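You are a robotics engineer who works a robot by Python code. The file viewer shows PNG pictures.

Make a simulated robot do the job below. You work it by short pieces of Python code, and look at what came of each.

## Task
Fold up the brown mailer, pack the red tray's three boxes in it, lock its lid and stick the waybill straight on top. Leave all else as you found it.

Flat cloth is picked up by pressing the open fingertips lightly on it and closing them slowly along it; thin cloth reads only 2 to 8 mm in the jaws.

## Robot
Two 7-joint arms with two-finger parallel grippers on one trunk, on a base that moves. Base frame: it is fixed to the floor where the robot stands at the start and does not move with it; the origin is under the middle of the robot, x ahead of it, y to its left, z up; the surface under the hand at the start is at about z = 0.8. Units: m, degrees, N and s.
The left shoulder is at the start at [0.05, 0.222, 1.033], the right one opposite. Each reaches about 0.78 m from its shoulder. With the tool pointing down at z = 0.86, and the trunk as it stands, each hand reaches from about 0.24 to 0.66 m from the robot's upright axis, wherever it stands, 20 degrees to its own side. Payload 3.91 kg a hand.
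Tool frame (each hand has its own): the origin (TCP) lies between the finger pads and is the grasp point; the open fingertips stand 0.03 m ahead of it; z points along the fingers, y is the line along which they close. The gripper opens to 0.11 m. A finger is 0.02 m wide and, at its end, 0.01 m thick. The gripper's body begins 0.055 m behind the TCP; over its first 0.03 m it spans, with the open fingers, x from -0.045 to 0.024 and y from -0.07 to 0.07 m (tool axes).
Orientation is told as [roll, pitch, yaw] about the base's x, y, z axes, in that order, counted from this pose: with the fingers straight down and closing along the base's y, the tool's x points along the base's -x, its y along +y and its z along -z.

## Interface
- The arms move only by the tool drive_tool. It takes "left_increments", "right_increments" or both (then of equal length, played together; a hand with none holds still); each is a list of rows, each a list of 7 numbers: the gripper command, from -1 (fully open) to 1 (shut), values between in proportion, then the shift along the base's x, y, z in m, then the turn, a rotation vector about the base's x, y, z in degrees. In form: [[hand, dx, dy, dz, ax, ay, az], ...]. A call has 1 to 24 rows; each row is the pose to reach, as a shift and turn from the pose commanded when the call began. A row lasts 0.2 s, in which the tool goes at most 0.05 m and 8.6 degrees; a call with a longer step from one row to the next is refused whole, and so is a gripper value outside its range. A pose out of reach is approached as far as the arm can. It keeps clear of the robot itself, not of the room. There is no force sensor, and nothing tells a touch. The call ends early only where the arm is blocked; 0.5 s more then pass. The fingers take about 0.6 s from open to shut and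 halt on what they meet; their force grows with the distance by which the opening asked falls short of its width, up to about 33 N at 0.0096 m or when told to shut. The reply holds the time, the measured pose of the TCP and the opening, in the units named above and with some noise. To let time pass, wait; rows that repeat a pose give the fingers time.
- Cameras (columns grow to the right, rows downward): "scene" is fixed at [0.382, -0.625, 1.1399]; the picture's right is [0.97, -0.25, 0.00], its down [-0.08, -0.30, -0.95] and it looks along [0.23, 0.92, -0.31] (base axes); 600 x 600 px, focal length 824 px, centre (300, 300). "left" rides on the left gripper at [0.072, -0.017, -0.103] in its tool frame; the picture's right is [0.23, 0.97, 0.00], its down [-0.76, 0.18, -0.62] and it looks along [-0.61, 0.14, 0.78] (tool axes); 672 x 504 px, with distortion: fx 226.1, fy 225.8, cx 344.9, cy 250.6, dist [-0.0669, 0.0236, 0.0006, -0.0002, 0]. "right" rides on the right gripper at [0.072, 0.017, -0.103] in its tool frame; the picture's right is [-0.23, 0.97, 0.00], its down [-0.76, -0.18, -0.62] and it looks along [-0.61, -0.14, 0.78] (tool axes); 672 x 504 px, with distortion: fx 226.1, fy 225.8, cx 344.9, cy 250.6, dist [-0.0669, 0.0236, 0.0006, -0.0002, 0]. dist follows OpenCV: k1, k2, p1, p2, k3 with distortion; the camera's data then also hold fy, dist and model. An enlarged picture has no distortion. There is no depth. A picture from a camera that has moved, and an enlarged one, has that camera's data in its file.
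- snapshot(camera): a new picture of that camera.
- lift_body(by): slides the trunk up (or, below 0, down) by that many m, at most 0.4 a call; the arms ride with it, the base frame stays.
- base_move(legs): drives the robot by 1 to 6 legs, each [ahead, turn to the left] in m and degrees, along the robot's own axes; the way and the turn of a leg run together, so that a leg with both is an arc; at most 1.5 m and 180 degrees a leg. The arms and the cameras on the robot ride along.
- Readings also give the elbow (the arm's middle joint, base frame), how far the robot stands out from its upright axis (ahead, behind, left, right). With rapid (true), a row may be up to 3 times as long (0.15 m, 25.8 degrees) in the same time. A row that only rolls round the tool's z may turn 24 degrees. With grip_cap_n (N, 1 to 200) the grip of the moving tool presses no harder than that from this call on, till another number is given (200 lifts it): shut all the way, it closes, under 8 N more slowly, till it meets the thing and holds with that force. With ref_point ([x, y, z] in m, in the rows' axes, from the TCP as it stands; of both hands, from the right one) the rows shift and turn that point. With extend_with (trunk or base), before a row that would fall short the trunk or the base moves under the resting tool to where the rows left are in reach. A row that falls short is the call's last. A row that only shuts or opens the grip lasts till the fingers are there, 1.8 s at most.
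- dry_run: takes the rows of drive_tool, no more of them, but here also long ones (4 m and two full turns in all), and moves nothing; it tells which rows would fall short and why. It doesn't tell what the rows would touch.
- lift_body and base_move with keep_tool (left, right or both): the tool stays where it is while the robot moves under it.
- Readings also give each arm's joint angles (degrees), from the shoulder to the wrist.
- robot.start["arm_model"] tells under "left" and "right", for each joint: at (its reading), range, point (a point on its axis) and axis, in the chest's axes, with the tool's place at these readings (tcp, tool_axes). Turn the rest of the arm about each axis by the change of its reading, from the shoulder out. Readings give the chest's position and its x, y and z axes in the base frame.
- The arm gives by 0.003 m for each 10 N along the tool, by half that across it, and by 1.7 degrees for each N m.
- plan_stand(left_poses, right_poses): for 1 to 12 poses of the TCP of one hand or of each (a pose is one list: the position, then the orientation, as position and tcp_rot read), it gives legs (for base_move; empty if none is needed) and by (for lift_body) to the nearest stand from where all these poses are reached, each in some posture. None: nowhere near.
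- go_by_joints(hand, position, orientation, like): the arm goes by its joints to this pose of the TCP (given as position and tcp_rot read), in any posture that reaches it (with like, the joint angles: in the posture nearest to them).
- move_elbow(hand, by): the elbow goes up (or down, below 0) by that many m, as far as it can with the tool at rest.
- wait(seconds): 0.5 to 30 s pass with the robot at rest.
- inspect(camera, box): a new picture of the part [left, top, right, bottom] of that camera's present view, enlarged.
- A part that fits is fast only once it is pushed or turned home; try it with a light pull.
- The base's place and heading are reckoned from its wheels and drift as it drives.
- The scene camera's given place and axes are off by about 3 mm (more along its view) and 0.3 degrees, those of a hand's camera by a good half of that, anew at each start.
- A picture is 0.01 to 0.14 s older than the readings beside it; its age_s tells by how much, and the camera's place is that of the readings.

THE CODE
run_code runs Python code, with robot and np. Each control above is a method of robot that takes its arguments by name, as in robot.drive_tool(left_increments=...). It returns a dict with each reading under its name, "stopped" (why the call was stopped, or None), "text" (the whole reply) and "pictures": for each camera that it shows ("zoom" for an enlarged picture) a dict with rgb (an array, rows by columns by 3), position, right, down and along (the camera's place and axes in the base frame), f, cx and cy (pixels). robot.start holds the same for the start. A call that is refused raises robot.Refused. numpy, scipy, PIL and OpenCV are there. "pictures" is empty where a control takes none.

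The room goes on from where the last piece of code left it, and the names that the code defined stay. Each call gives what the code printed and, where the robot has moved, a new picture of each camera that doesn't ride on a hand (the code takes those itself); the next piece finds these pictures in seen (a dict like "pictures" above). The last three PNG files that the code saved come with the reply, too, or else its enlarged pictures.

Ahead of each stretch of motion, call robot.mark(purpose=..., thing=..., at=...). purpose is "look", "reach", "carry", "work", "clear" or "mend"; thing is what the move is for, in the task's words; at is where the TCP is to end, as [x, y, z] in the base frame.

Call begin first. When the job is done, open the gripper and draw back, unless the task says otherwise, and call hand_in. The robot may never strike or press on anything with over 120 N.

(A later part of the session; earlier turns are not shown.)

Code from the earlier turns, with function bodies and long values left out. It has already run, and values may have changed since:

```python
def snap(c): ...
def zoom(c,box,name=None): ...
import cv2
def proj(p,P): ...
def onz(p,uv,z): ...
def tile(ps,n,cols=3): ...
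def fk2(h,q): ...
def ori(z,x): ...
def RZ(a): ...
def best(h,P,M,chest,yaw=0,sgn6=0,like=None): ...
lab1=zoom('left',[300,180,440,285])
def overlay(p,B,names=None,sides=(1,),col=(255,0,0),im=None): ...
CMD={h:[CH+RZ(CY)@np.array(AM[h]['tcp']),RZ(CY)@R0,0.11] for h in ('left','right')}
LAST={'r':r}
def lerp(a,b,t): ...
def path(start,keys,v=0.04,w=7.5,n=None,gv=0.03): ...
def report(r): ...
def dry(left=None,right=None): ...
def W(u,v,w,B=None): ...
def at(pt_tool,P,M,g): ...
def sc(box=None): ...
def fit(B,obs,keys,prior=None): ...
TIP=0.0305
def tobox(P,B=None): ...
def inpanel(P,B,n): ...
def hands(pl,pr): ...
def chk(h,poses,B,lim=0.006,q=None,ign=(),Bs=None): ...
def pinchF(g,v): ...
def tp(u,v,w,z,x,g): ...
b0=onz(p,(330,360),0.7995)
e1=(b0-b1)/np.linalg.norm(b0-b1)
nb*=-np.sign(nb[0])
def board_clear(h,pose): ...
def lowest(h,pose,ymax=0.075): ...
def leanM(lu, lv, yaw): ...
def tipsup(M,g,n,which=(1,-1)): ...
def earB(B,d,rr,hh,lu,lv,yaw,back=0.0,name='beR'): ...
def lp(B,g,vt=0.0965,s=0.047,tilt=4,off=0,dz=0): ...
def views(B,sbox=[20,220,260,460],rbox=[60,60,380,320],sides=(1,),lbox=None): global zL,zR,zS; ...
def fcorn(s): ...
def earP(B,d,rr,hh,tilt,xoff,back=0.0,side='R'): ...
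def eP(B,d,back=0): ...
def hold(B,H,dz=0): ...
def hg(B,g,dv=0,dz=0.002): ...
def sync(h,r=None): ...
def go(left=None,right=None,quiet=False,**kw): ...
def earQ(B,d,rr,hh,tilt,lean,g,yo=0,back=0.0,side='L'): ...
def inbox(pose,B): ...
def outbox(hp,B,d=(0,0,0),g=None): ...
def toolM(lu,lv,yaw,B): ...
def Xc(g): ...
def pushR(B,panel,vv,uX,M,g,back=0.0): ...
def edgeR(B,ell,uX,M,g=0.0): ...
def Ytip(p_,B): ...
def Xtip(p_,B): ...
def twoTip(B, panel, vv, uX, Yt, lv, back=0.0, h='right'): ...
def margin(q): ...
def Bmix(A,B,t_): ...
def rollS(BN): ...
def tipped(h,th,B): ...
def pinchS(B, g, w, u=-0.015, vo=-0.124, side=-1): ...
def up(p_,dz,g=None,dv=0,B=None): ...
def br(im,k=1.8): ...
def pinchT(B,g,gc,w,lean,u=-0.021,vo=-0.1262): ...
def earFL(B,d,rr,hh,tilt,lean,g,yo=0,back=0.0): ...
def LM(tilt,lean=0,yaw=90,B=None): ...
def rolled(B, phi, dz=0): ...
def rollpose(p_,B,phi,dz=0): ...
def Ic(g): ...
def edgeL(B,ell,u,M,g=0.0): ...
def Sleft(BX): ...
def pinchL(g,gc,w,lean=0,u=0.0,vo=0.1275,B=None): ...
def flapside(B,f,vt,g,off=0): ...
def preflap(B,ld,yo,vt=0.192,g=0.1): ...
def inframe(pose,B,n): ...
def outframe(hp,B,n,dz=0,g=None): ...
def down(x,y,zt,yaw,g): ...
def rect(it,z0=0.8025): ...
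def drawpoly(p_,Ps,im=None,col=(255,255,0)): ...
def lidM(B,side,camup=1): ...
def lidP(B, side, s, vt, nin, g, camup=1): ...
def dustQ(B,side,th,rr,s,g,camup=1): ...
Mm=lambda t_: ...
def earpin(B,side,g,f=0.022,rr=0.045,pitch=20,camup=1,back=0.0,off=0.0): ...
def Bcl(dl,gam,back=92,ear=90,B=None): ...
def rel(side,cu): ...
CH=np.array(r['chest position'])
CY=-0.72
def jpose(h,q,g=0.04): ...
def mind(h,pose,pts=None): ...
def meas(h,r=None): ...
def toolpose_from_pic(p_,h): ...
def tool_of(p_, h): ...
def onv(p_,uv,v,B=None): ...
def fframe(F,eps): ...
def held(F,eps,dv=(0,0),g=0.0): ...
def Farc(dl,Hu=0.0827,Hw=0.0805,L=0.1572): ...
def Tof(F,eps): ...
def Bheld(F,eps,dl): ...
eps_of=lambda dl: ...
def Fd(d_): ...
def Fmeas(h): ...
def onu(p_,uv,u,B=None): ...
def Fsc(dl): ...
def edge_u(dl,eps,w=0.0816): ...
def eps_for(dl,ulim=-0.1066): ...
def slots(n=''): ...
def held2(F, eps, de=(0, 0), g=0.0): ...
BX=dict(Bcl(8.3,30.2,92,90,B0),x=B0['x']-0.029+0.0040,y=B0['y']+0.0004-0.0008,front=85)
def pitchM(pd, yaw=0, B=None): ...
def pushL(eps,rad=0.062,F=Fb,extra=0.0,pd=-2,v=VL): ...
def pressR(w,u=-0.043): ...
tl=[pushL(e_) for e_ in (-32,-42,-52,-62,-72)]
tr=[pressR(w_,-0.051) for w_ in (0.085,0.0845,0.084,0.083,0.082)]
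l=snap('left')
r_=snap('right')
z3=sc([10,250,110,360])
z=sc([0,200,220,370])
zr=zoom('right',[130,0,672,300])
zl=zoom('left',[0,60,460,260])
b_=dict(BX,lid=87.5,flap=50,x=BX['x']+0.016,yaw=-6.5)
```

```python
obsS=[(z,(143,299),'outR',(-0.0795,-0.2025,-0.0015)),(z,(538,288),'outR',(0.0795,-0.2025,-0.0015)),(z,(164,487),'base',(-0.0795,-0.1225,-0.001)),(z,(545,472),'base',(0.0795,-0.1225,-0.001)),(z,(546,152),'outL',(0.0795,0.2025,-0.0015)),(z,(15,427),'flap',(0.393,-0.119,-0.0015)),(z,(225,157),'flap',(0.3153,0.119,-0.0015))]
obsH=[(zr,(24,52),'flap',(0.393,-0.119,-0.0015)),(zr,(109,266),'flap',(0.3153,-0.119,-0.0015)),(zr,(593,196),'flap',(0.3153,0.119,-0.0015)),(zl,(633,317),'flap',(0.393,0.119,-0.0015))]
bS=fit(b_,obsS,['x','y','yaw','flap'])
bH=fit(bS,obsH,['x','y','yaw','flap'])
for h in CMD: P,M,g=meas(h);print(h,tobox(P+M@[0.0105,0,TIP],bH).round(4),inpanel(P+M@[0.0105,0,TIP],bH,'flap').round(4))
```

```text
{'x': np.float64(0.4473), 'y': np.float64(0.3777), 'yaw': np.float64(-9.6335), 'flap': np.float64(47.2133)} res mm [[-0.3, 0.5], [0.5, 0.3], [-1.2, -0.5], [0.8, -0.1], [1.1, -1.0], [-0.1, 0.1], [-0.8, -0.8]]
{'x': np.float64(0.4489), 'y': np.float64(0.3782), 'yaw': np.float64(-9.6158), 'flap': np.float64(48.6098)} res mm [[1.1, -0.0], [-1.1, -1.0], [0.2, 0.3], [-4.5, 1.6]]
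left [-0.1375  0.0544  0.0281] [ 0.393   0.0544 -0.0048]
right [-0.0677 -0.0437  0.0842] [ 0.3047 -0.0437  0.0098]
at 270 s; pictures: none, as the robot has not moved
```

```python
BX=dict(bH,x=0.4485,flap=48,lid=88)
Fb=np.array([-0.0825,0.0805])
P,M,g=CMD['right']
tr=[(P+[0,0,-0.003],M,g),(P+[0,0,-0.0065],M,g)]
a1=pushL(-42,0.069,Fb,v=0.04);a1=(a1[0],lerp(tuple(CMD['left']),a1,0.4)[1],0.016)
a2=pushL(-42,0.062,Fb,v=0.015);a2=(a2[0],lerp(tuple(CMD['left']),a2,0.8)[1],0.016)
tl=[a1,a2]+[pushL(e_,0.061,Fb,v=0.0) for e_ in (-47,-56,-65,-74)]
q=chk('left',tl,BX,Bs=[dict(BX,flap=f_) for f_ in (48,48,48,56,65,74)],lim=0.003)
print([hands(a_,tr[-1])[0] for a_ in tl])
robot.mark(purpose='work',thing='mailer front flap',at=[float(x) for x in tl[-1][0]])
r=go(left=tl,right=tr)
z=sc([0,200,220,370]);l=snap('left');r_=snap('right');z3=sc([10,250,110,360])
tile([br(z,1.4),br(z3,1.6)],'s.png',2);tile([br(l,1.6),r_],'w.png',2)
```

```text
left 2 [ 29.  21. -80. 107. -60. -71.  89.] [('f+tip', 'flap', 2), ('f-tip', 'flap', 2)]
left 3 [ 29.  20. -79. 105. -60. -70.  90.] [('f+tip', 'flap', 1), ('f-tip', 'flap', 1)]
left 4 [ 29.  20. -79. 102. -60. -68.  92.] [('f+tip', 'flap', 1), ('f-tip', 'flap', 1)]
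left 5 [ 30.  19. -78. 100. -60. -67.  93.] [('f+tip', 'flap', 1), ('f-tip', 'flap', 1)]
[np.float64(0.07), np.float64(0.054), np.float64(0.052), np.float64(0.054), np.float64(0.05), np.float64(0.046)]
NOTE ["left joints allow a turn about the tool's z of: [310.0, -90.0]", "right joints allow a turn about the tool's z of: [160.0, -280.0]"]
t 271.5 stopped: None
  left [0.3162 0.3991 0.8322] [177.6, -87.6, 172.7] gap 0.0158 dP mm [-2.5 -1.   1. ] dR [ 0.  -0.4 -0.1] q [ 30  19 -79 100 -61 -68  93]
  right [0.3671 0.3476 0.9109] [0.4, -35.7, -1.2] gap 0.0165 dP mm [1.4 2.2 4.9] dR [ 0.3 -0.7 -0.2] q [ 75  25 -78 104  43 -89  75]
  chest [-0.1454, 0.4122, 1.0991]
at 271 s; pictures: scene, s.png, w.png
```

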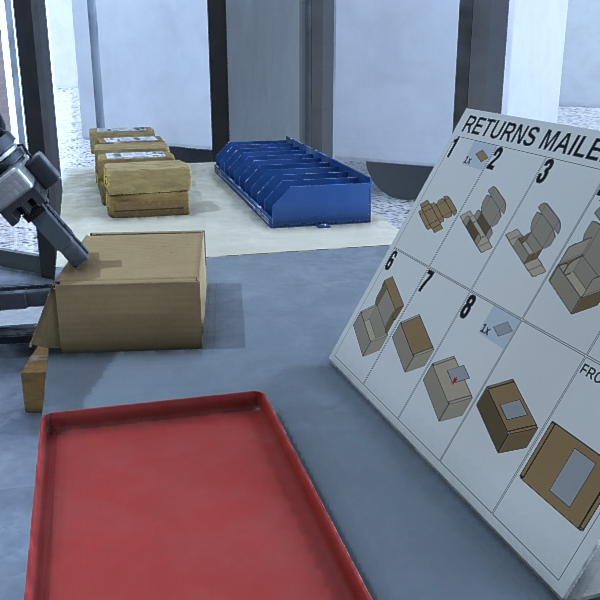

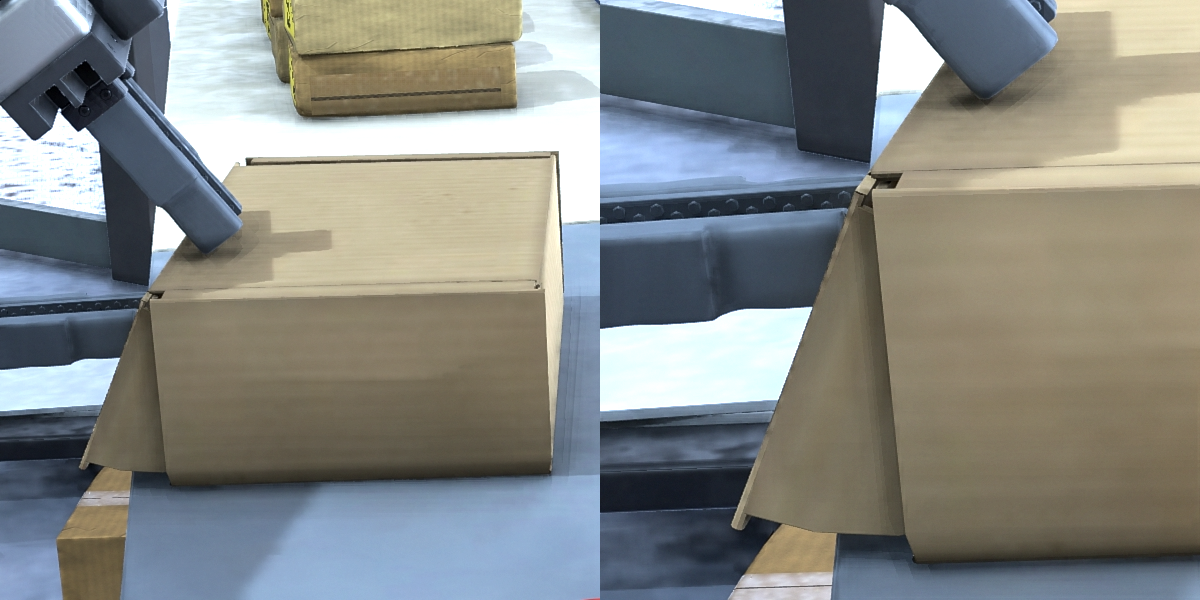

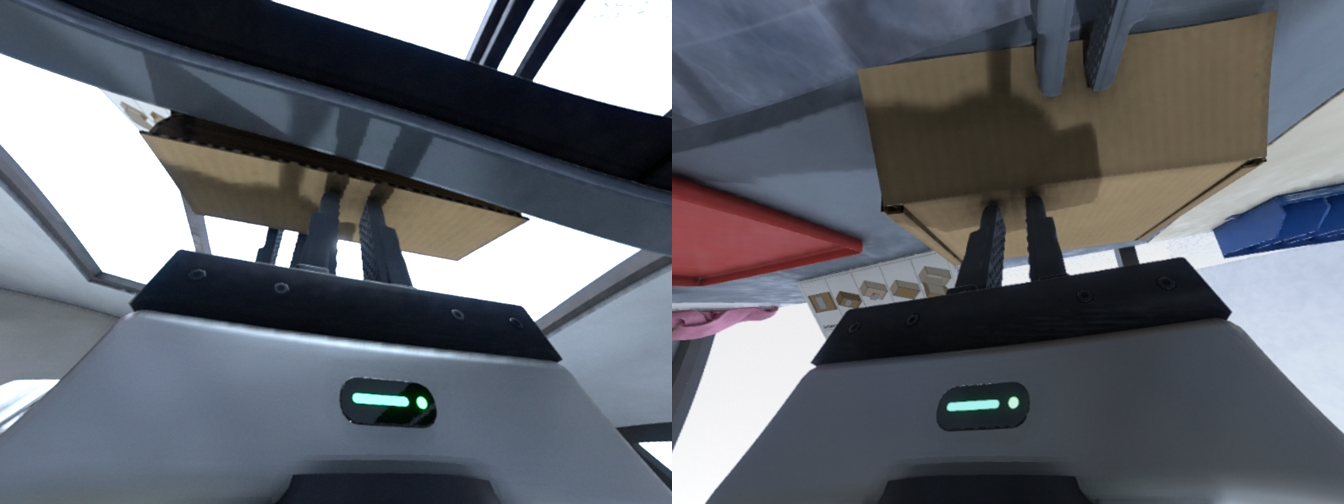

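```python
P,M,g=CMD['right'];tr=[(P+[0,0,-0.002],M,g)]
P,M,g=CMD['left'];uu=RZ(-10.3)[:,0]
tl=[(P+uu*d_+[0,0,-dz],M,g) for d_,dz in ((0.004,0.001),(0.011,0.003),(0.018,0.004),(0.024,0.0045))]
r=go(left=tl,right=tr)
z=sc([0,200,220,370]);l=snap('left');r_=snap('right');z3=sc([10,250,110,360])
tile([br(z,1.4),br(z3,1.6)],'s.png',2);tile([br(l,1.6),r_],'w.png',2)
```

```text
NOTE ["left joints allow a turn about the tool's z of: [310.0, -90.0]", "right joints allow a turn about the tool's z of: [160.0, -280.0]"]
t 272.5 stopped: None
  left [0.3396 0.3969 0.8255] [173.1, -88.0, 177.3] gap 0.0158 dP mm [-2.8  1.1 -1.2] dR [ 0.2 -0.   0. ] q [ 31  17 -78  95 -59 -65  94]
  right [0.3671 0.3476 0.9108] [0.3, -36.0, -1.2] gap 0.0165 dP mm [1.4 2.2 6.8] dR [ 0.2 -1.  -0.2] q [ 75  25 -78 105  43 -89  75]
  chest [-0.1456, 0.4121, 1.0991]
at 273 s; pictures: scene, s.png, w.png
```

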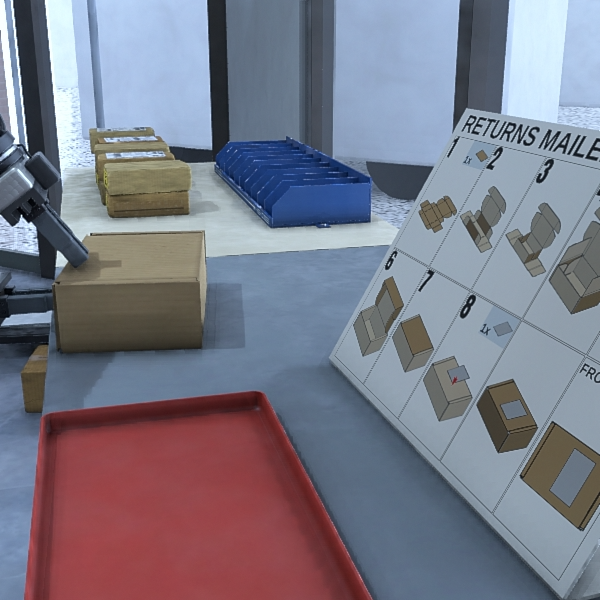

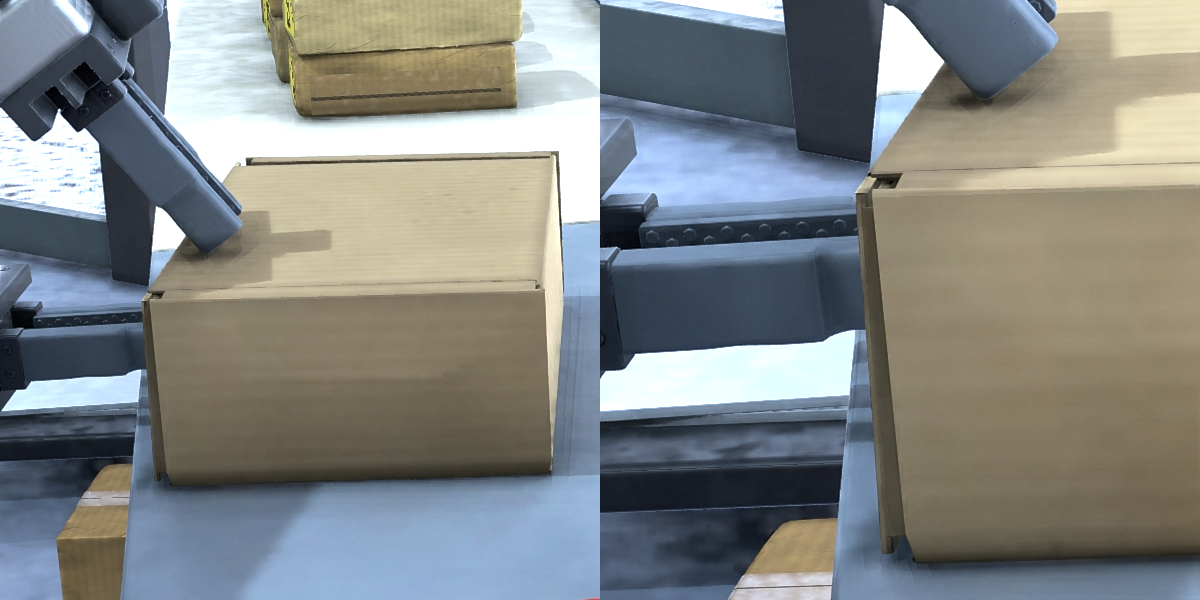

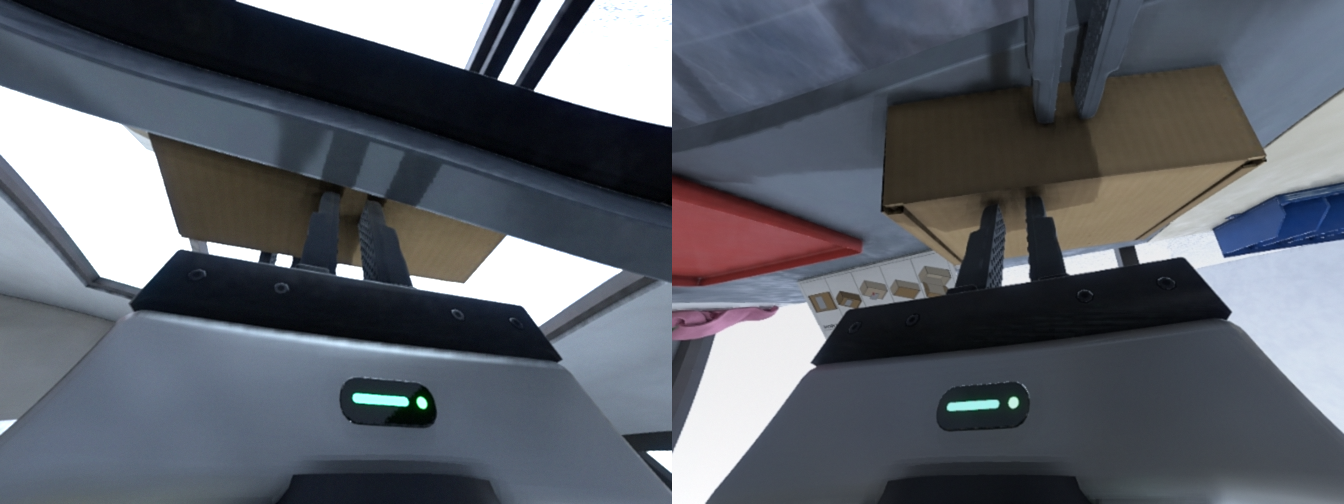

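```python
P,M,g=CMD['left']
r=go(left=[(P+uu*0.0035,M,g)])
z3=sc([10,250,110,360]);Zh=z3
tile([br(z3,1.6)],'s.png',1)
```

```text
NOTE ["left joints allow a turn about the tool's z of: [310.0, -90.0]"]
t 273.0 stopped: None
  left [0.3429 0.3939 0.8266] [173.2, -88.0, 177.2] gap 0.0157 dP mm [-2.9 -1.3 -0.1] dR [ 0.2 -0.   0. ] q [ 32  17 -77  94 -60 -64  95]
  right [0.3674 0.3475 0.9109] [0.3, -36.0, -1.2] gap 0.0163 dP mm [1.7 2.1 6.9] dR [ 0.2 -1.  -0.2] q [ 75  25 -79 104  43 -89  75]
  chest [-0.1456, 0.4122, 1.0991]
at 273 s; pictures: scene, s.png
```

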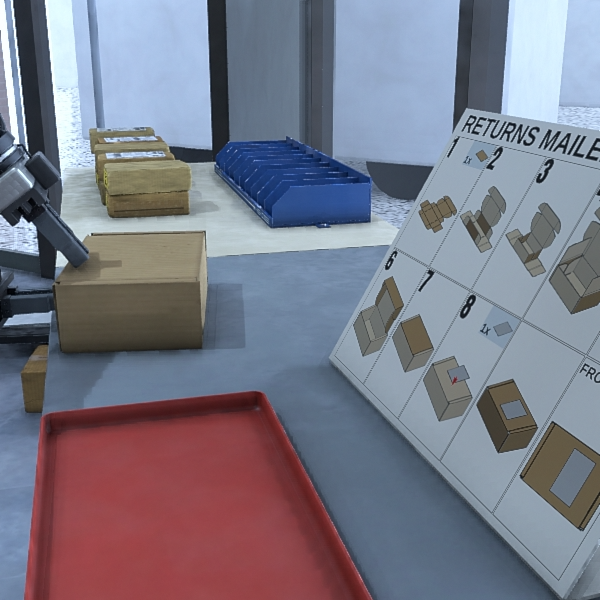

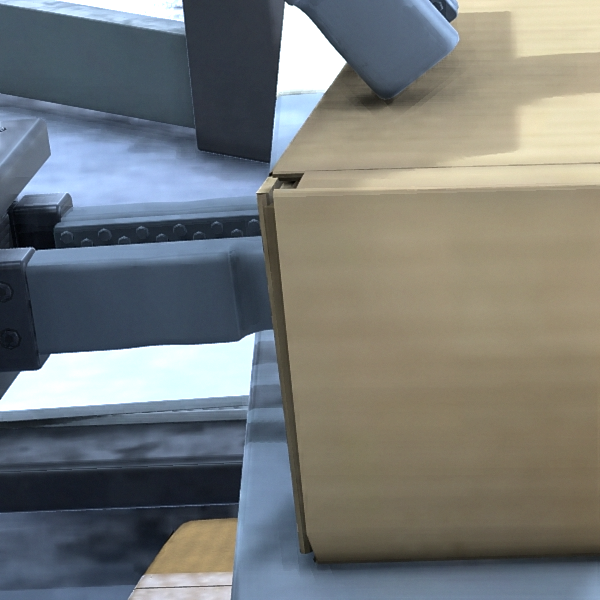

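```python
P,M,g=CMD['left'];Pr,Mr,gr_=CMD['right']
robot.mark(purpose='clear',thing='mailer lid',at=[float(Pr[0]-0.01),float(Pr[1]),float(Pr[2]+0.05)])
tl=[(P-uu*0.012,M,g),(P-uu*0.035+[0,0.005,0.003],M,g),(P-uu*0.055+[0,0.02,0.015],M,g),(P-uu*0.06+[0,0.035,0.035],M,g)]
tr=[(Pr,Mr,gr_),(Pr+[0,0,0.008],Mr,gr_),(Pr+[-0.003,0,0.028],Mr,gr_),(Pr+[-0.008,-0.004,0.055],Mr,gr_)]
r=go(left=tl,right=tr)
z=sc([0,200,220,370]);l=snap('left');r_=snap('right');z3=sc([10,250,110,360])
tile([br(z,1.4),br(z3,1.6)],'s.png',2);tile([br(l,1.6),r_],'w.png',2)
```

```text
NOTE ["left joints allow a turn about the tool's z of: [310.0, -100.0]", "right joints allow a turn about the tool's z of: [130.0, -260.0]"]
t 274.3 stopped: None
  left [0.2863 0.4411 0.863 ] [175.3, -87.8, 175.0] gap 0.0159 dP mm [-0.5  0.2  1.3] dR [ 0.1 -0.2 -0.1] q [ 27  28 -78 115 -59 -70  88]
  right [0.3583 0.342  0.9606] [0.3, -35.1, -1.1] gap 0.0163 dP mm [0.6 0.6 1.6] dR [ 0.2 -0.1 -0.1] q [ 80  26 -75 107  50 -94  74]
  chest [-0.1444, 0.4109, 1.0995]
at 274 s; pictures: scene, s.png, w.png
```

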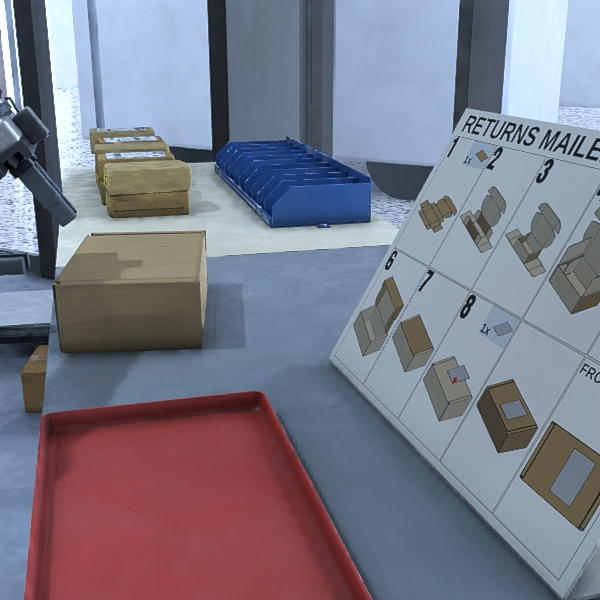

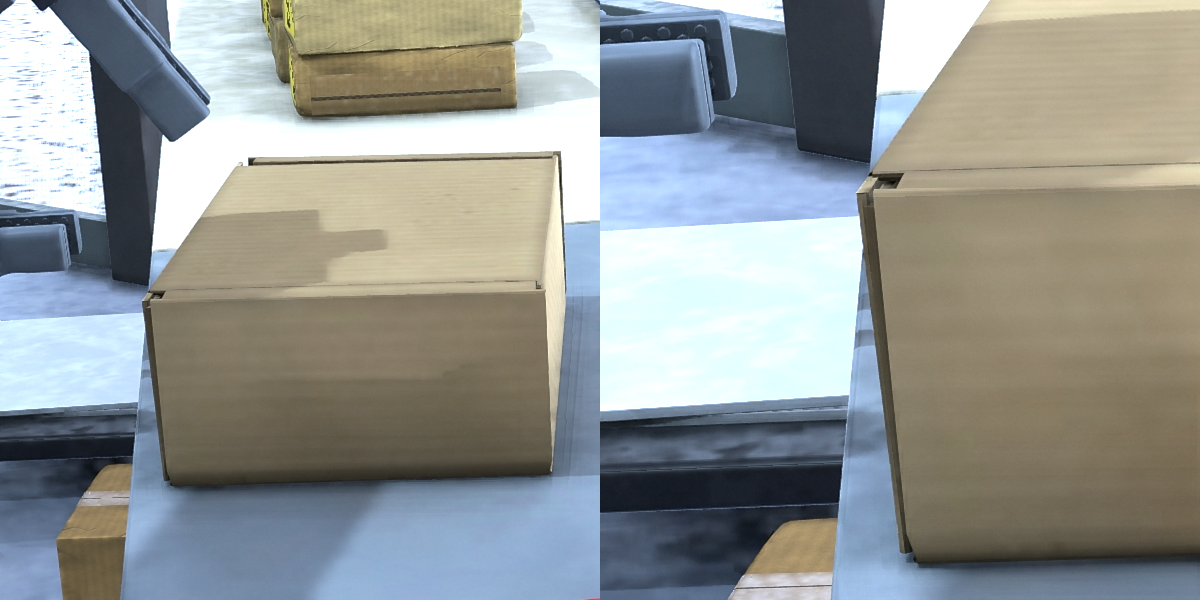

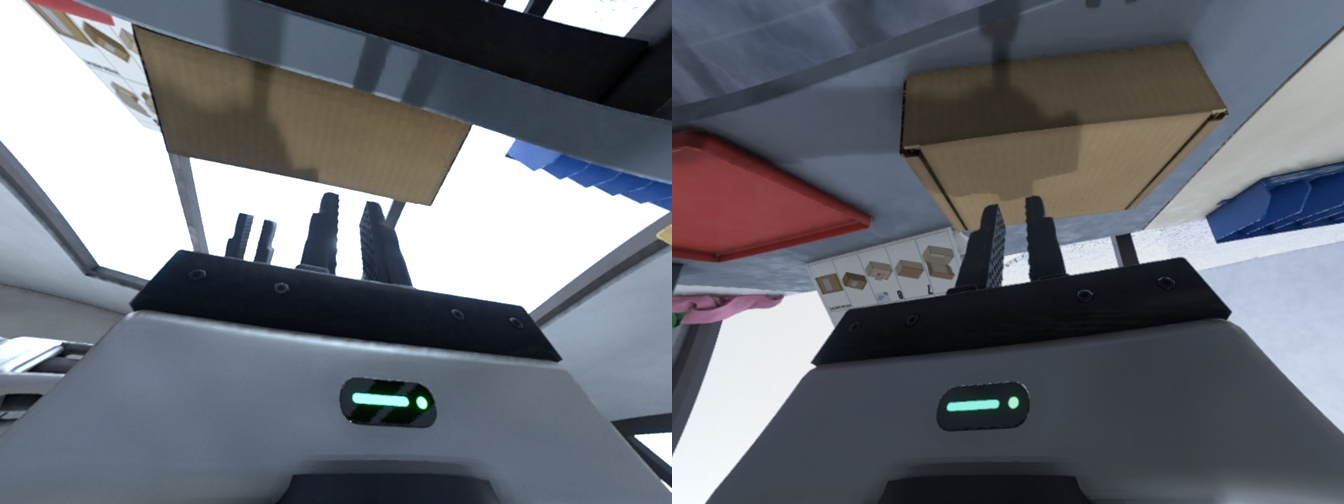

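```python
Z=z;R4=r_
b_=dict(BX,flap=91,lid=89.5,front=90,yaw=-11,x=0.452)
obsS=[(z,(153,300),'outR',(-0.0795,-0.2025,-0.0015)),(z,(545,291),'outR',(0.0795,-0.2025,-0.0015)),(z,(173,487),'base',(-0.0795,-0.1225,-0.001)),(z,(553,473),'base',(0.0795,-0.1225,-0.001)),(z,(560,152),'outL',(0.0795,0.2025,-0.0015)),(z,(249,158),'outL',(-0.0795,0.2025,-0.0015))]
bS=fit(b_,obsS,['x','y','yaw'])
zb=sc([400,280,600,560]);tile([overlay(z,bS,names=['lid','flap','outR','topL'],sides=(-1,),im=br(z,1.3)),zb],'s.png',2)
cands=[]
for k,v_ in list(globals().items()):
    if isinstance(v_,dict) and 'rgb' in v_ and 'position' in v_:
        Pw=np.array([0.44,-0.485,0.868]);d=Pw-v_['position']
        if d@v_['along']>0.05:
            uv=proj(v_,Pw);H_,W_=v_['rgb'].shape[:2]
            if 0<uv[0]<W_ and 0<uv[1]<H_ and np.hypot(d@v_['right'],d@v_['down'])<2*(d@v_['along']): cands.append((round(np.linalg.norm(d)/v_['f']*1000,2),k,uv.round(0),v_['position'].round(2)))
cands.sort(key=lambda x:x[0]);print(cands[:14])
```

```text
{'x': np.float64(0.4524), 'y': np.float64(0.3754), 'yaw': np.float64(-10.5174)} res mm [[-0.9, 0.1], [1.1, -0.3], [-1.4, -0.6], [0.9, 0.3], [1.2, -0.5], [-0.9, -0.4]]
[(np.float64(0.29), 'lab1', array([282., 383.]), array([ 0.38, -0.29,  1.11])), (np.float64(0.68), 'za', array([100., 271.]), array([0.33, 0.03, 1.1 ])), (np.float64(1.88), 'l2', array([559.,  29.]), array([0.48, 0.67, 0.87])), (np.float64(2.53), 'R', array([ 26., 270.]), array([0.33, 0.03, 1.1 ])), (np.float64(4.98), 'pL', array([353.,  52.]), array([0.5 , 0.64, 0.95])), (np.float64(5.05), 'L1', array([369.,  92.]), array([0.34, 0.65, 0.89]))]
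at 274 s; pictures: s.png
```

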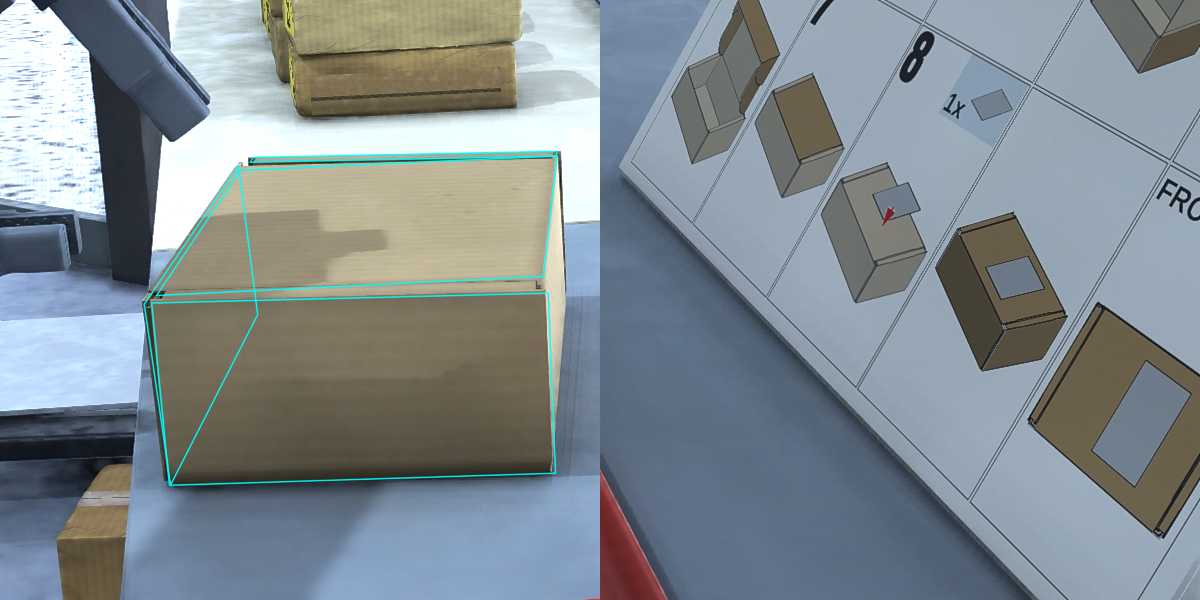

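```python
print(b0,nb,e1)
e2=np.cross(nb,e1);e2*=np.sign(e2[2])
def rectify(p_,x0,x1,y0,y1,res=0.0004):
    xs=np.arange(x0,x1,res);ys=np.arange(y1,y0,-res)
    X,Y=np.meshgrid(xs,ys);P=b0+X[...,None]*(-e1)+Y[...,None]*e2
    uv=proj(p_,P.reshape(-1,3)).reshape(*X.shape,2).astype(np.float32)
    return cv2.remap(p_['rgb'],uv[...,0],uv[...,1],cv2.INTER_CUBIC)
zb=sc([400,300,600,600]);zr=zoom('right',[125,225,305,345])
print(e2)
tile([rectify(zb,0.1,0.45,0.0,0.2),rectify(zr,0.1,0.45,0.0,0.2)],'s.png',2)
tile([zr,lab1],'w.png',2)
```

```text
[0.6382 0.1704 0.7995] [-0.8657 -0.0538  0.4976] [-0.062   0.9981  0.    ]
[0.4966 0.0308 0.8674]
at 274 s; pictures: s.png, w.png
```

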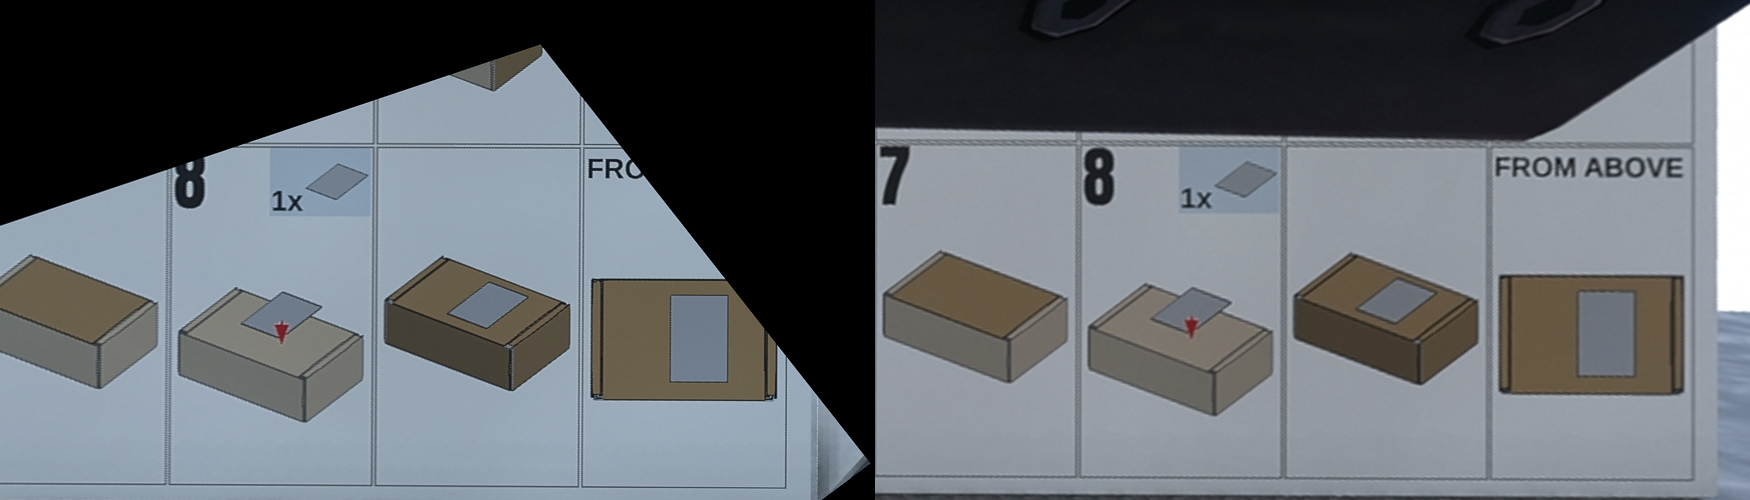

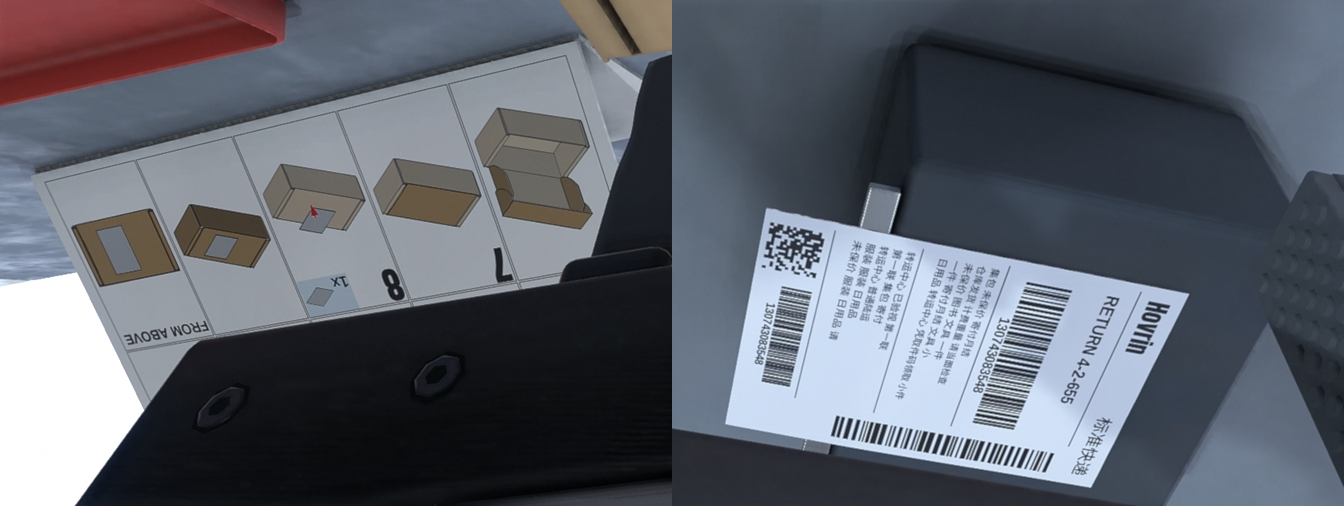

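```python
BX=dict(bS,x=bS['x']+0.002)
uvs=[(95,208),(517,293),(421,487),(52,423)]
for zt in (0.865,0.87):
    Pc=np.array([onz(lab1,uv,zt) for uv in uvs]);print(zt,Pc.round(4).tolist(),np.linalg.norm(Pc-np.roll(Pc,-1,0),axis=1).round(4))
def flatM(yaw,pd,cam):     # tool forward, jaws closing vertically; cam=+1: camera on the left
    p_=np.radians(pd);return RZ(yaw)@ori([np.cos(p_),0,-np.sin(p_)],[0,cam,0])
for bx,by,hd in ((-0.08,0.18,0),(-0.04,0.18,0),(-0.04,0.22,0),(-0.08,0.22,0),(-0.04,0.2,10),(-0.04,0.2,-10)):
    ch=np.array([bx,by,1.099]);print('base',bx,by,hd)
    for cam in (1,-1):
        out=[]
        for p_ in (at([0,0,TIP],[0.42,-0.485,0.868],flatM(0,10,cam),0),at([0,0,TIP],[0.36,-0.485,0.90],flatM(0,10,cam),0),at([0,0,TIP],[0.38,0.0,0.93],flatM(-5,10,cam),0),at([0,0,TIP],W(-0.04,-0.015,0.095),flatM(-10.5,8,cam),0)):
            res=best('right',p_[0],p_[1],ch,hd,-1);out.append(None if res is None else (res[0].astype(int).tolist(),res[1]))
        print('  ',cam,out)
```

```text
0.865 [[0.3793, -0.4375, 0.865], [0.4978, -0.4435, 0.865], [0.4949, -0.5228, 0.865], [0.3752, -0.5164, 0.865]] [0.1186 0.0794 0.12   0.079 ]
0.87 [[0.3794, -0.4344, 0.87], [0.4954, -0.4402, 0.87], [0.4926, -0.5179, 0.87], [0.3753, -0.5116, 0.87]] [0.1162 0.0778 0.1175 0.0774]
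base -0.08 0.18 0
   1 [([11, 44, 39, 56, 98, -52, 14], 63), ([-7, 46, 48, 70, 104, -52, 22], 59), ([3, 30, -33, 139, -33, -69, 141], 31), None]
   -1 [([40, 83, -77, 56, -132, -38, 138], 32), ([59, 97, -100, 70, -127, -40, 133], 37), ([24, 46, -56, 139, -30, -81, -18], 34), None]
base -0.04 0.18 0
   1 [([0, 44, 44, 63, 103, -52, 16], 61), ([-19, 45, 53, 75, 111, -51, 21], 47), None, None]
   -1 [([-33, 86, -6, 63, -131, -40, 134], 33), ([34, 102, -86, 75, -116, -48, 127], 45), None, None]
base -0.04 0.22 0
   1 [([18, 45, 54, 46, 86, -66, 8], 49), ([2, 45, 61, 61, 93, -68, 17], 47), None, ([37, -21, -81, 77, -49, -100, 170], 2)]
   -1 [([55, 83, -103, 46, -127, -50, 142], 30), ([33, 96, -85, 61, -123, -52, 138], 34), None, ([47, -20, -90, 77, -36, -106, -3], 3)]
base -0.08 0.22 0
   1 [([30, 45, 53, 36, 78, -65, 3], 50), ([12, 45, 57, 55, 87, -67, 16], 48), ([-3, 35, -23, 141, -26, -63, 141], 31), ([62, -21, -100, 71, -15, -105, -170], 2)]
   -1 [([66, 75, -118, 36, -123, -51, 146], 26), ([1, 92, -46, 55, -129, -48, 142], 30), ([6, 47, -35, 141, -27, -69, -25], 46), ([53, -20, -90, 71, -29, -102, 1], 3)]
base -0.04 0.2 10
   1 [([-10, 45, 66, 56, 102, -60, 11], 55), ([-34, 44, 69, 67, 121, -55, 13], 32), None, ([31, -18, -71, 79, -59, -100, 166], 5)]
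   -1 [([21, 95, -90, 56, -102, -60, 131], 41), ([6, 105, -91, 67, -92, -72, 128], 42), None, ([41, -16, -80, 79, -46, -107, -8], 7)]
base -0.04 0.2 -10
   1 [([22, 45, 21, 50, 104, -52, 10], 60), ([8, 45, 35, 65, 100, -56, 20], 59), ([7, 31, -42, 140, -30, -67, 142], 30), None]
   -1 [([72, 72, -113, 50, -131, -42, 140], 32), ([86, 86, -121, 65, -138, -40, 141], 26), ([31, 45, -66, 140, -29, -79, -17], 36), None]
at 274 s; pictures: none, as the robot has not moved
```

```python
pk=at([0,0,TIP],[0.40,-0.477,0.868],flatM(-3,10,1),0);pk2=at([0,0,TIP],[0.33,-0.47,0.90],flatM(-3,10,1),0)
pl_=at([0,0,TIP],W(-0.04,-0.015,0.095),flatM(-10.5,8,1),0);pl2=at([0,0,TIP],W(-0.10,-0.015,0.105),flatM(-10.5,8,1),0)
prL=down(*W(0.04,-0.015,0)[:2],0.883,-10.5,0)
def bb(h,p_,ch,hd,s6):
    res=best(h,p_[0],p_[1],ch,hd,s6);return None if res is None else (res[0].astype(int).tolist(),res[1])
for bx,by in ((-0.145,0.10),(-0.145,0.16),(-0.10,0.16),(-0.10,0.21),(-0.2,0.12)):
    ch=np.array([bx,by,1.099]);print('base',bx,by)
    for h1 in (-30,-15,0): print('   pick',h1,bb('right',pk,ch,h1,-1),bb('right',pk2,ch,h1,-1))
    for h2 in (15,30,45): print('   place',h2,bb('right',pl_,ch,h2,-1),bb('right',pl2,ch,h2,-1),'L',bb('left',prL,ch,h2,-1))
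```

```text
base -0.145 0.1
   pick -30 ([76, 30, -107, 42, -127, -22, -48], 37) ([47, 44, -48, 72, 110, -14, 38], 54)
   pick -15 ([31, 46, -23, 65, 110, -17, 28], 54) ([11, 45, 4, 86, 83, -27, 51], 68)
   pick 0 ([1, 44, 22, 77, 93, -27, 36], 67) ([-21, 46, 35, 94, 93, -26, 47], 45)
   place 15 None None L None
   place 30 ([78, -12, -112, 54, 16, -103, -155], 11) ([85, -18, -120, 59, 31, -110, -147], 5) L None
   place 45 ([30, -11, -25, 76, -77, -86, 162], 10) ([30, -12, -36, 79, -75, -98, 161], 11) L None
base -0.145 0.16
   pick -30 None ([83, 44, -115, 53, -129, -25, -43], 32)
   pick -15 ([43, 46, -28, 45, 134, -27, 5], 30) ([20, 45, 6, 71, 97, -35, 32], 67)
   pick 0 ([11, 45, 26, 60, 100, -38, 20], 64) ([-10, 46, 39, 80, 101, -37, 32], 56)
   place 15 ([68, -17, -98, 56, -7, -99, -166], 6) ([67, -19, -97, 63, -8, -109, -167], 4) L None
   place 30 ([95, -9, -135, 75, 44, -102, -134], 12) ([32, -12, -51, 80, -66, -98, 162], 10) L None
   place 45 ([20, -7, -23, 92, -77, -84, 155], 16) ([21, -6, -34, 95, -77, -96, 155], 17) L None
base -0.1 0.16
   pick -30 ([56, 29, -38, 34, 132, -32, 0], 32) ([40, 45, -31, 65, 117, -27, 23], 47)
   pick -15 ([27, 46, -7, 59, 114, -31, 17], 50) ([8, 46, 15, 79, 98, -37, 33], 66)
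   pick 0 ([-2, 45, 32, 69, 104, -37, 22], 60) ([-23, 46, 46, 85, 109, -36, 29], 43)
   place 15 ([67, -17, -98, 64, -8, -108, -166], 6) ([41, -23, -73, 69, -51, -105, 171], 0) L None
   place 30 ([29, -12, -47, 81, -69, -94, 162], 10) ([30, -13, -57, 83, -67, -105, 162], 10) L None
   place 45 ([18, -7, -30, 96, -78, -91, 155], 16) ([17, -10, -39, 97, -82, -99, 154], 13) L None
base -0.1 0.21
   pick -30 None ([51, 42, -36, 46, 130, -36, 8], 34)
   pick -15 ([41, 45, -12, 37, 123, -41, 2], 41) ([20, 44, 18, 63, 99, -47, 23], 65)
   pick 0 ([14, 45, 40, 51, 96, -51, 13], 64) ([-9, 46, 49, 70, 104, -50, 23], 57)
   place 15 ([30, -15, -57, 79, -63, -90, 163], 8) ([31, -15, -67, 84, -61, -102, 163], 8) L None
   place 30 ([22, -6, -45, 94, -70, -92, 157], 15) ([21, -8, -53, 97, -73, -101, 156], 14) L None
   place 45 ([11, -1, -30, 108, -76, -91, 152], 20) ([8, -6, -37, 109, -84, -96, 151], 17) L None
base -0.2 0.12
   pick -30 None ([80, 36, -109, 49, -127, -20, -46], 37)
   pick -15 ([73, 44, -105, 39, -128, -24, -45], 36) ([28, 44, -9, 70, 92, -26, 41], 67)
   pick 0 ([19, 45, 12, 59, 100, -29, 25], 64) ([-2, 46, 27, 81, 89, -31, 42], 64)
   place 15 None None L None
   place 30 ([80, -7, -114, 52, 18, -96, -155], 16) ([85, -11, -120, 60, 28, -104, -149], 11) L None
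   place 45 ([94, 10, -133, 75, 39, -102, -137], 13) ([29, -10, -26, 80, -76, -88, 159], 13) L None
at 274 s; pictures: none, as the robot has not moved
```

```python
def pM(pd,yaw): 
    p_=np.radians(pd);return RZ(yaw)@ori([np.cos(p_),0,-np.sin(p_)],[-np.sin(p_),0,-np.cos(p_)])
k1=at([0,0,TIP],[0.325,0.52,0.90],pM(14,-14),0.016);k2=at([0,0,TIP],[0.335,0.60,0.99],pM(52,-25),0.016)
tl=path('left',[k1,k2],v=0.035,w=8)
q=chk('left',tl,BX,lim=0.015);print([hands(p_,CMD['right'])[0] for p_ in tl]);dry(left=tl)
_,_,pp,_=fk2('left',q);print('elbow',(RZ(CY)@pp[3]+CH).round(3))
for hd,d_ in ((-65,0.40),(-62,0.38),(-60,0.36)):
    ch=np.array([-0.145+d_*np.cos(np.radians(hd-0.8)),0.41+d_*np.sin(np.radians(hd-0.8)),1.099]);print(hd,d_,ch.round(3))
    for s6 in (-1,1): print('   ',bb('right',pk,ch,hd-0.8,s6),bb('right',pk2,ch,hd-0.8,s6))
    print('    L elbow',(RZ(hd-0.8)@pp[3]+ch).round(3),'L tips',(RZ(hd)@(k2[0]-CH)+ch).round(3),'R',(RZ(hd)@(CMD['right'][0]-CH)+ch).round(3))
```

```text
left 7 [ 70.  60. -52. 124.  71. -81.  34.] []
[np.float64(0.094), np.float64(0.095), np.float64(0.109), np.float64(0.111), np.float64(0.116), np.float64(0.125), np.float64(0.14), np.float64(0.157)]
dry 8 every row is in reach
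elbow [0.067 0.881 1.053]
-65 0.4 [0.019 0.045 1.099]
    ([78, 6, -112, 51, -132, -22, -48], 29) ([61, 24, -75, 76, 131, -14, 22], 33)
    ([74, 7, -103, 51, 30, 19, 142], 30) ([78, 24, -102, 76, 39, 13, 132], 40)
    L elbow [0.534 0.051 1.054] L tips [ 0.393 -0.291  1.015] R [ 0.168 -0.44   0.96 ]
-62 0.38 [0.029 0.072 1.099]
    ([79, 11, -115, 51, -131, -25, -46], 32) ([59, 28, -71, 74, 133, -18, 18], 31)
    ([77, 11, -110, 51, 41, 24, 138], 34) ([80, 29, -105, 74, 38, 17, 135], 37)
    L elbow [0.543 0.105 1.054] L tips [ 0.42  -0.244  1.015] R [ 0.203 -0.404  0.96 ]
-60 0.36 [0.031 0.096 1.099]
    ([57, 10, -56, 46, 129, -30, 6], 33) ([58, 29, -66, 71, 133, -23, 16], 31)
    ([79, 12, -117, 46, 46, 29, 139], 30) ([81, 31, -106, 71, 35, 20, 139], 33)
    L elbow [0.544 0.147 1.054] L tips [ 0.432 -0.206  1.015] R [ 0.221 -0.374  0.96 ]
at 274 s; pictures: scene
```

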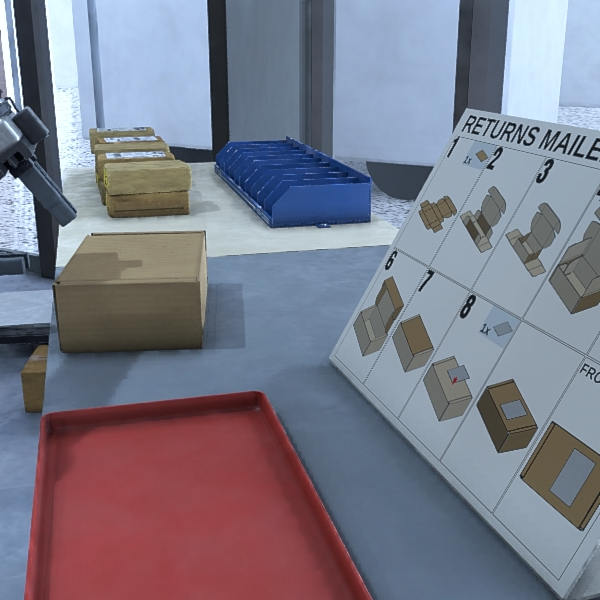

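```python
robot.mark(purpose='clear',thing='mailer',at=[float(x) for x in k2[0]])
r=go(left=tl)
print(r['stands out'],r['left_elbow'],r['right_elbow'])
l=snap('left');r_=snap('right');L5=l
tile([overlay(l,BX,names=['lid','flap','topL','topR'],sides=(-1,),im=br(l,1.3)),overlay(r_,BX,names=['lid','flap','topL','topR'],sides=(-1,),im=br(r_,1.3))],'w.png',2)
st=robot.start['pictures'];tile([st['left'],st['right']],'s.png',2)
```

```text
NOTE ["left joints allow a turn about the tool's z of: [210.0, -140.0]"]
t 276.3 stopped: None
  left [0.3187 0.6074 1.0149] [0.3, -38.0, -25.4] gap 0.0159 dP mm [ 0.7 -0.5  0.9] dR [ 0.2 -0.1 -0.2] q [ 73  62 -56 124  72 -79  34]
  right [0.3587 0.3425 0.9605] [0.3, -35.1, -1.1] gap 0.0163 dP mm [1.  1.1 1.5] dR [ 0.2 -0.1 -0.1] q [ 80  26 -75 107  50 -94  74]
  chest [-0.1447, 0.411, 1.0988]
[0.53, 0.293, 0.545, 0.397] [0.0678, 0.8826, 1.0643] [0.1737, 0.0752, 1.0558]
at 276 s; pictures: scene, w.png, s.png
```

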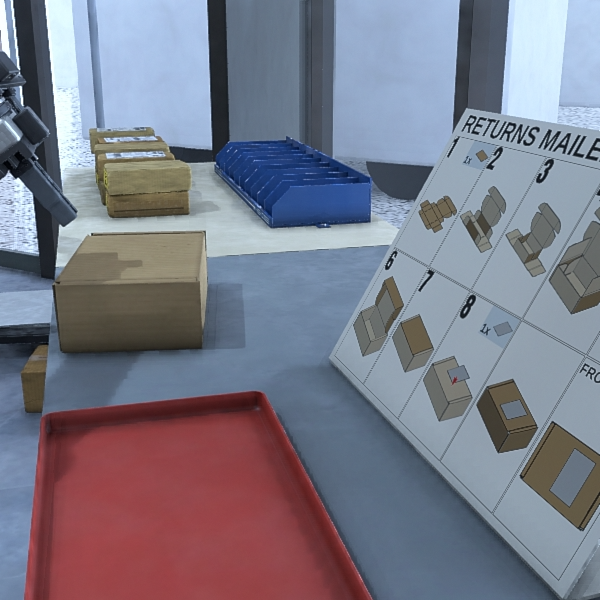

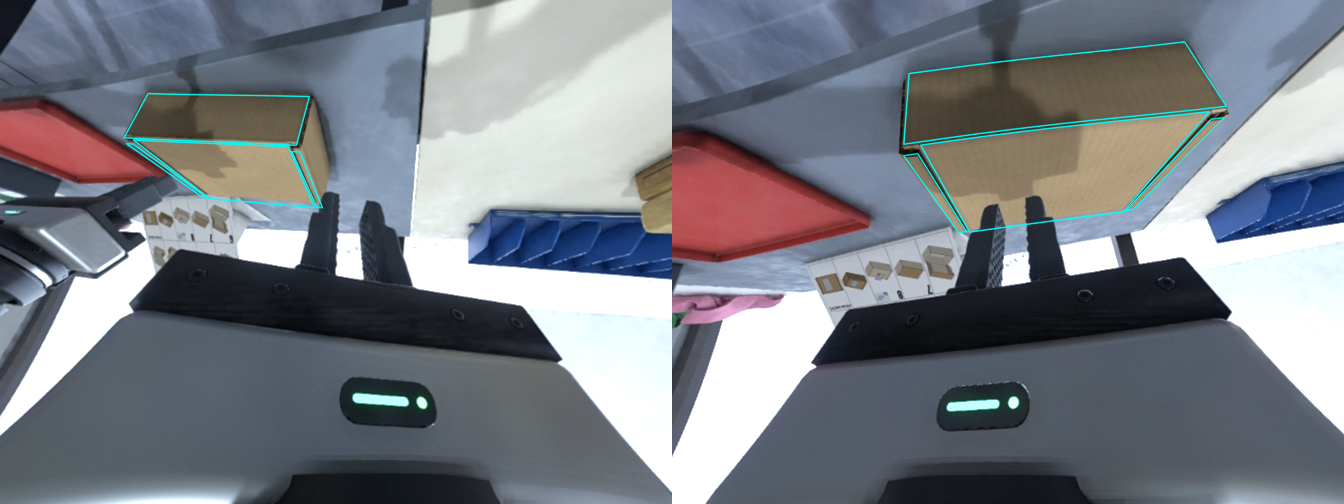

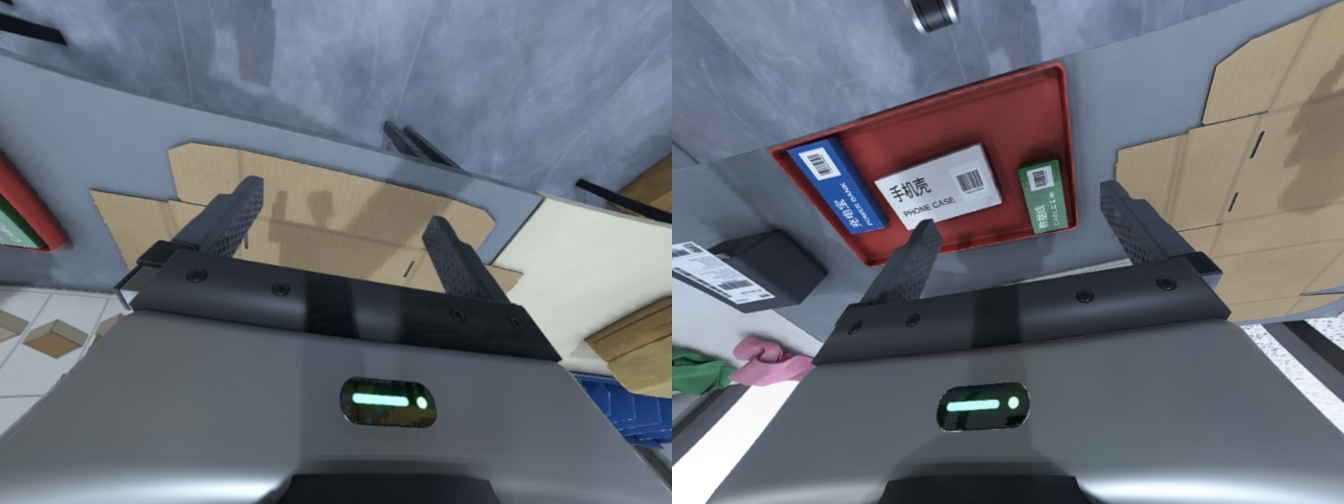

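```python
def bmove(legs):
    global CH,CY
    r0=LAST['r'];x0,y0,h0=r0['robot x, y, heading']
    r=robot.base_move(legs=legs);LAST['r']=r;x1,y1,h1=r['robot x, y, heading']
    Q=RZ(h1-h0)
    for h in CMD: CMD[h]=[np.array([x1,y1,0])+Q@(CMD[h][0]-[x0,y0,0]),Q@CMD[h][1],CMD[h][2]]
    CH=np.array(r['chest position']);ax=r['chest axes'][0];CY=float(np.degrees(np.arctan2(ax[1],ax[0])))
    print([l for l in r['text'].split('\n') if l.split(':')[0] not in robot.start],r['robot x, y, heading']);report(r);return r
robot.mark(purpose='reach',thing='waybill',at=[0.17,-0.44,0.96])
r=bmove([[0,-62.5],[0.39,0]])
l=snap('left');r_=snap('right');L6=l;R6=r_
tile([br(l,1.3),br(r_,1.3)],'w.png',2)
```

```text
[] [0.0232, 0.0522, -65.4]
t 281.6 stopped: None
  left [ 0.4002 -0.2786  1.0149] [0.3, -38.1, -89.7] gap 0.0159 dP mm [3.5 2.2 0.9] dR [-0.1 -0.2  0.2] q [ 73  61 -56 124  72 -79  35]
  right [ 0.1797 -0.4291  0.9607] [0.3, -35.0, -65.5] gap 0.0163 dP mm [7.  1.5 1.7] dR [ 0.1 -0.2  0.2] q [ 80  26 -75 107  50 -94  74]
  chest [0.0245, 0.0535, 1.0995]
at 282 s; pictures: scene, w.png
```

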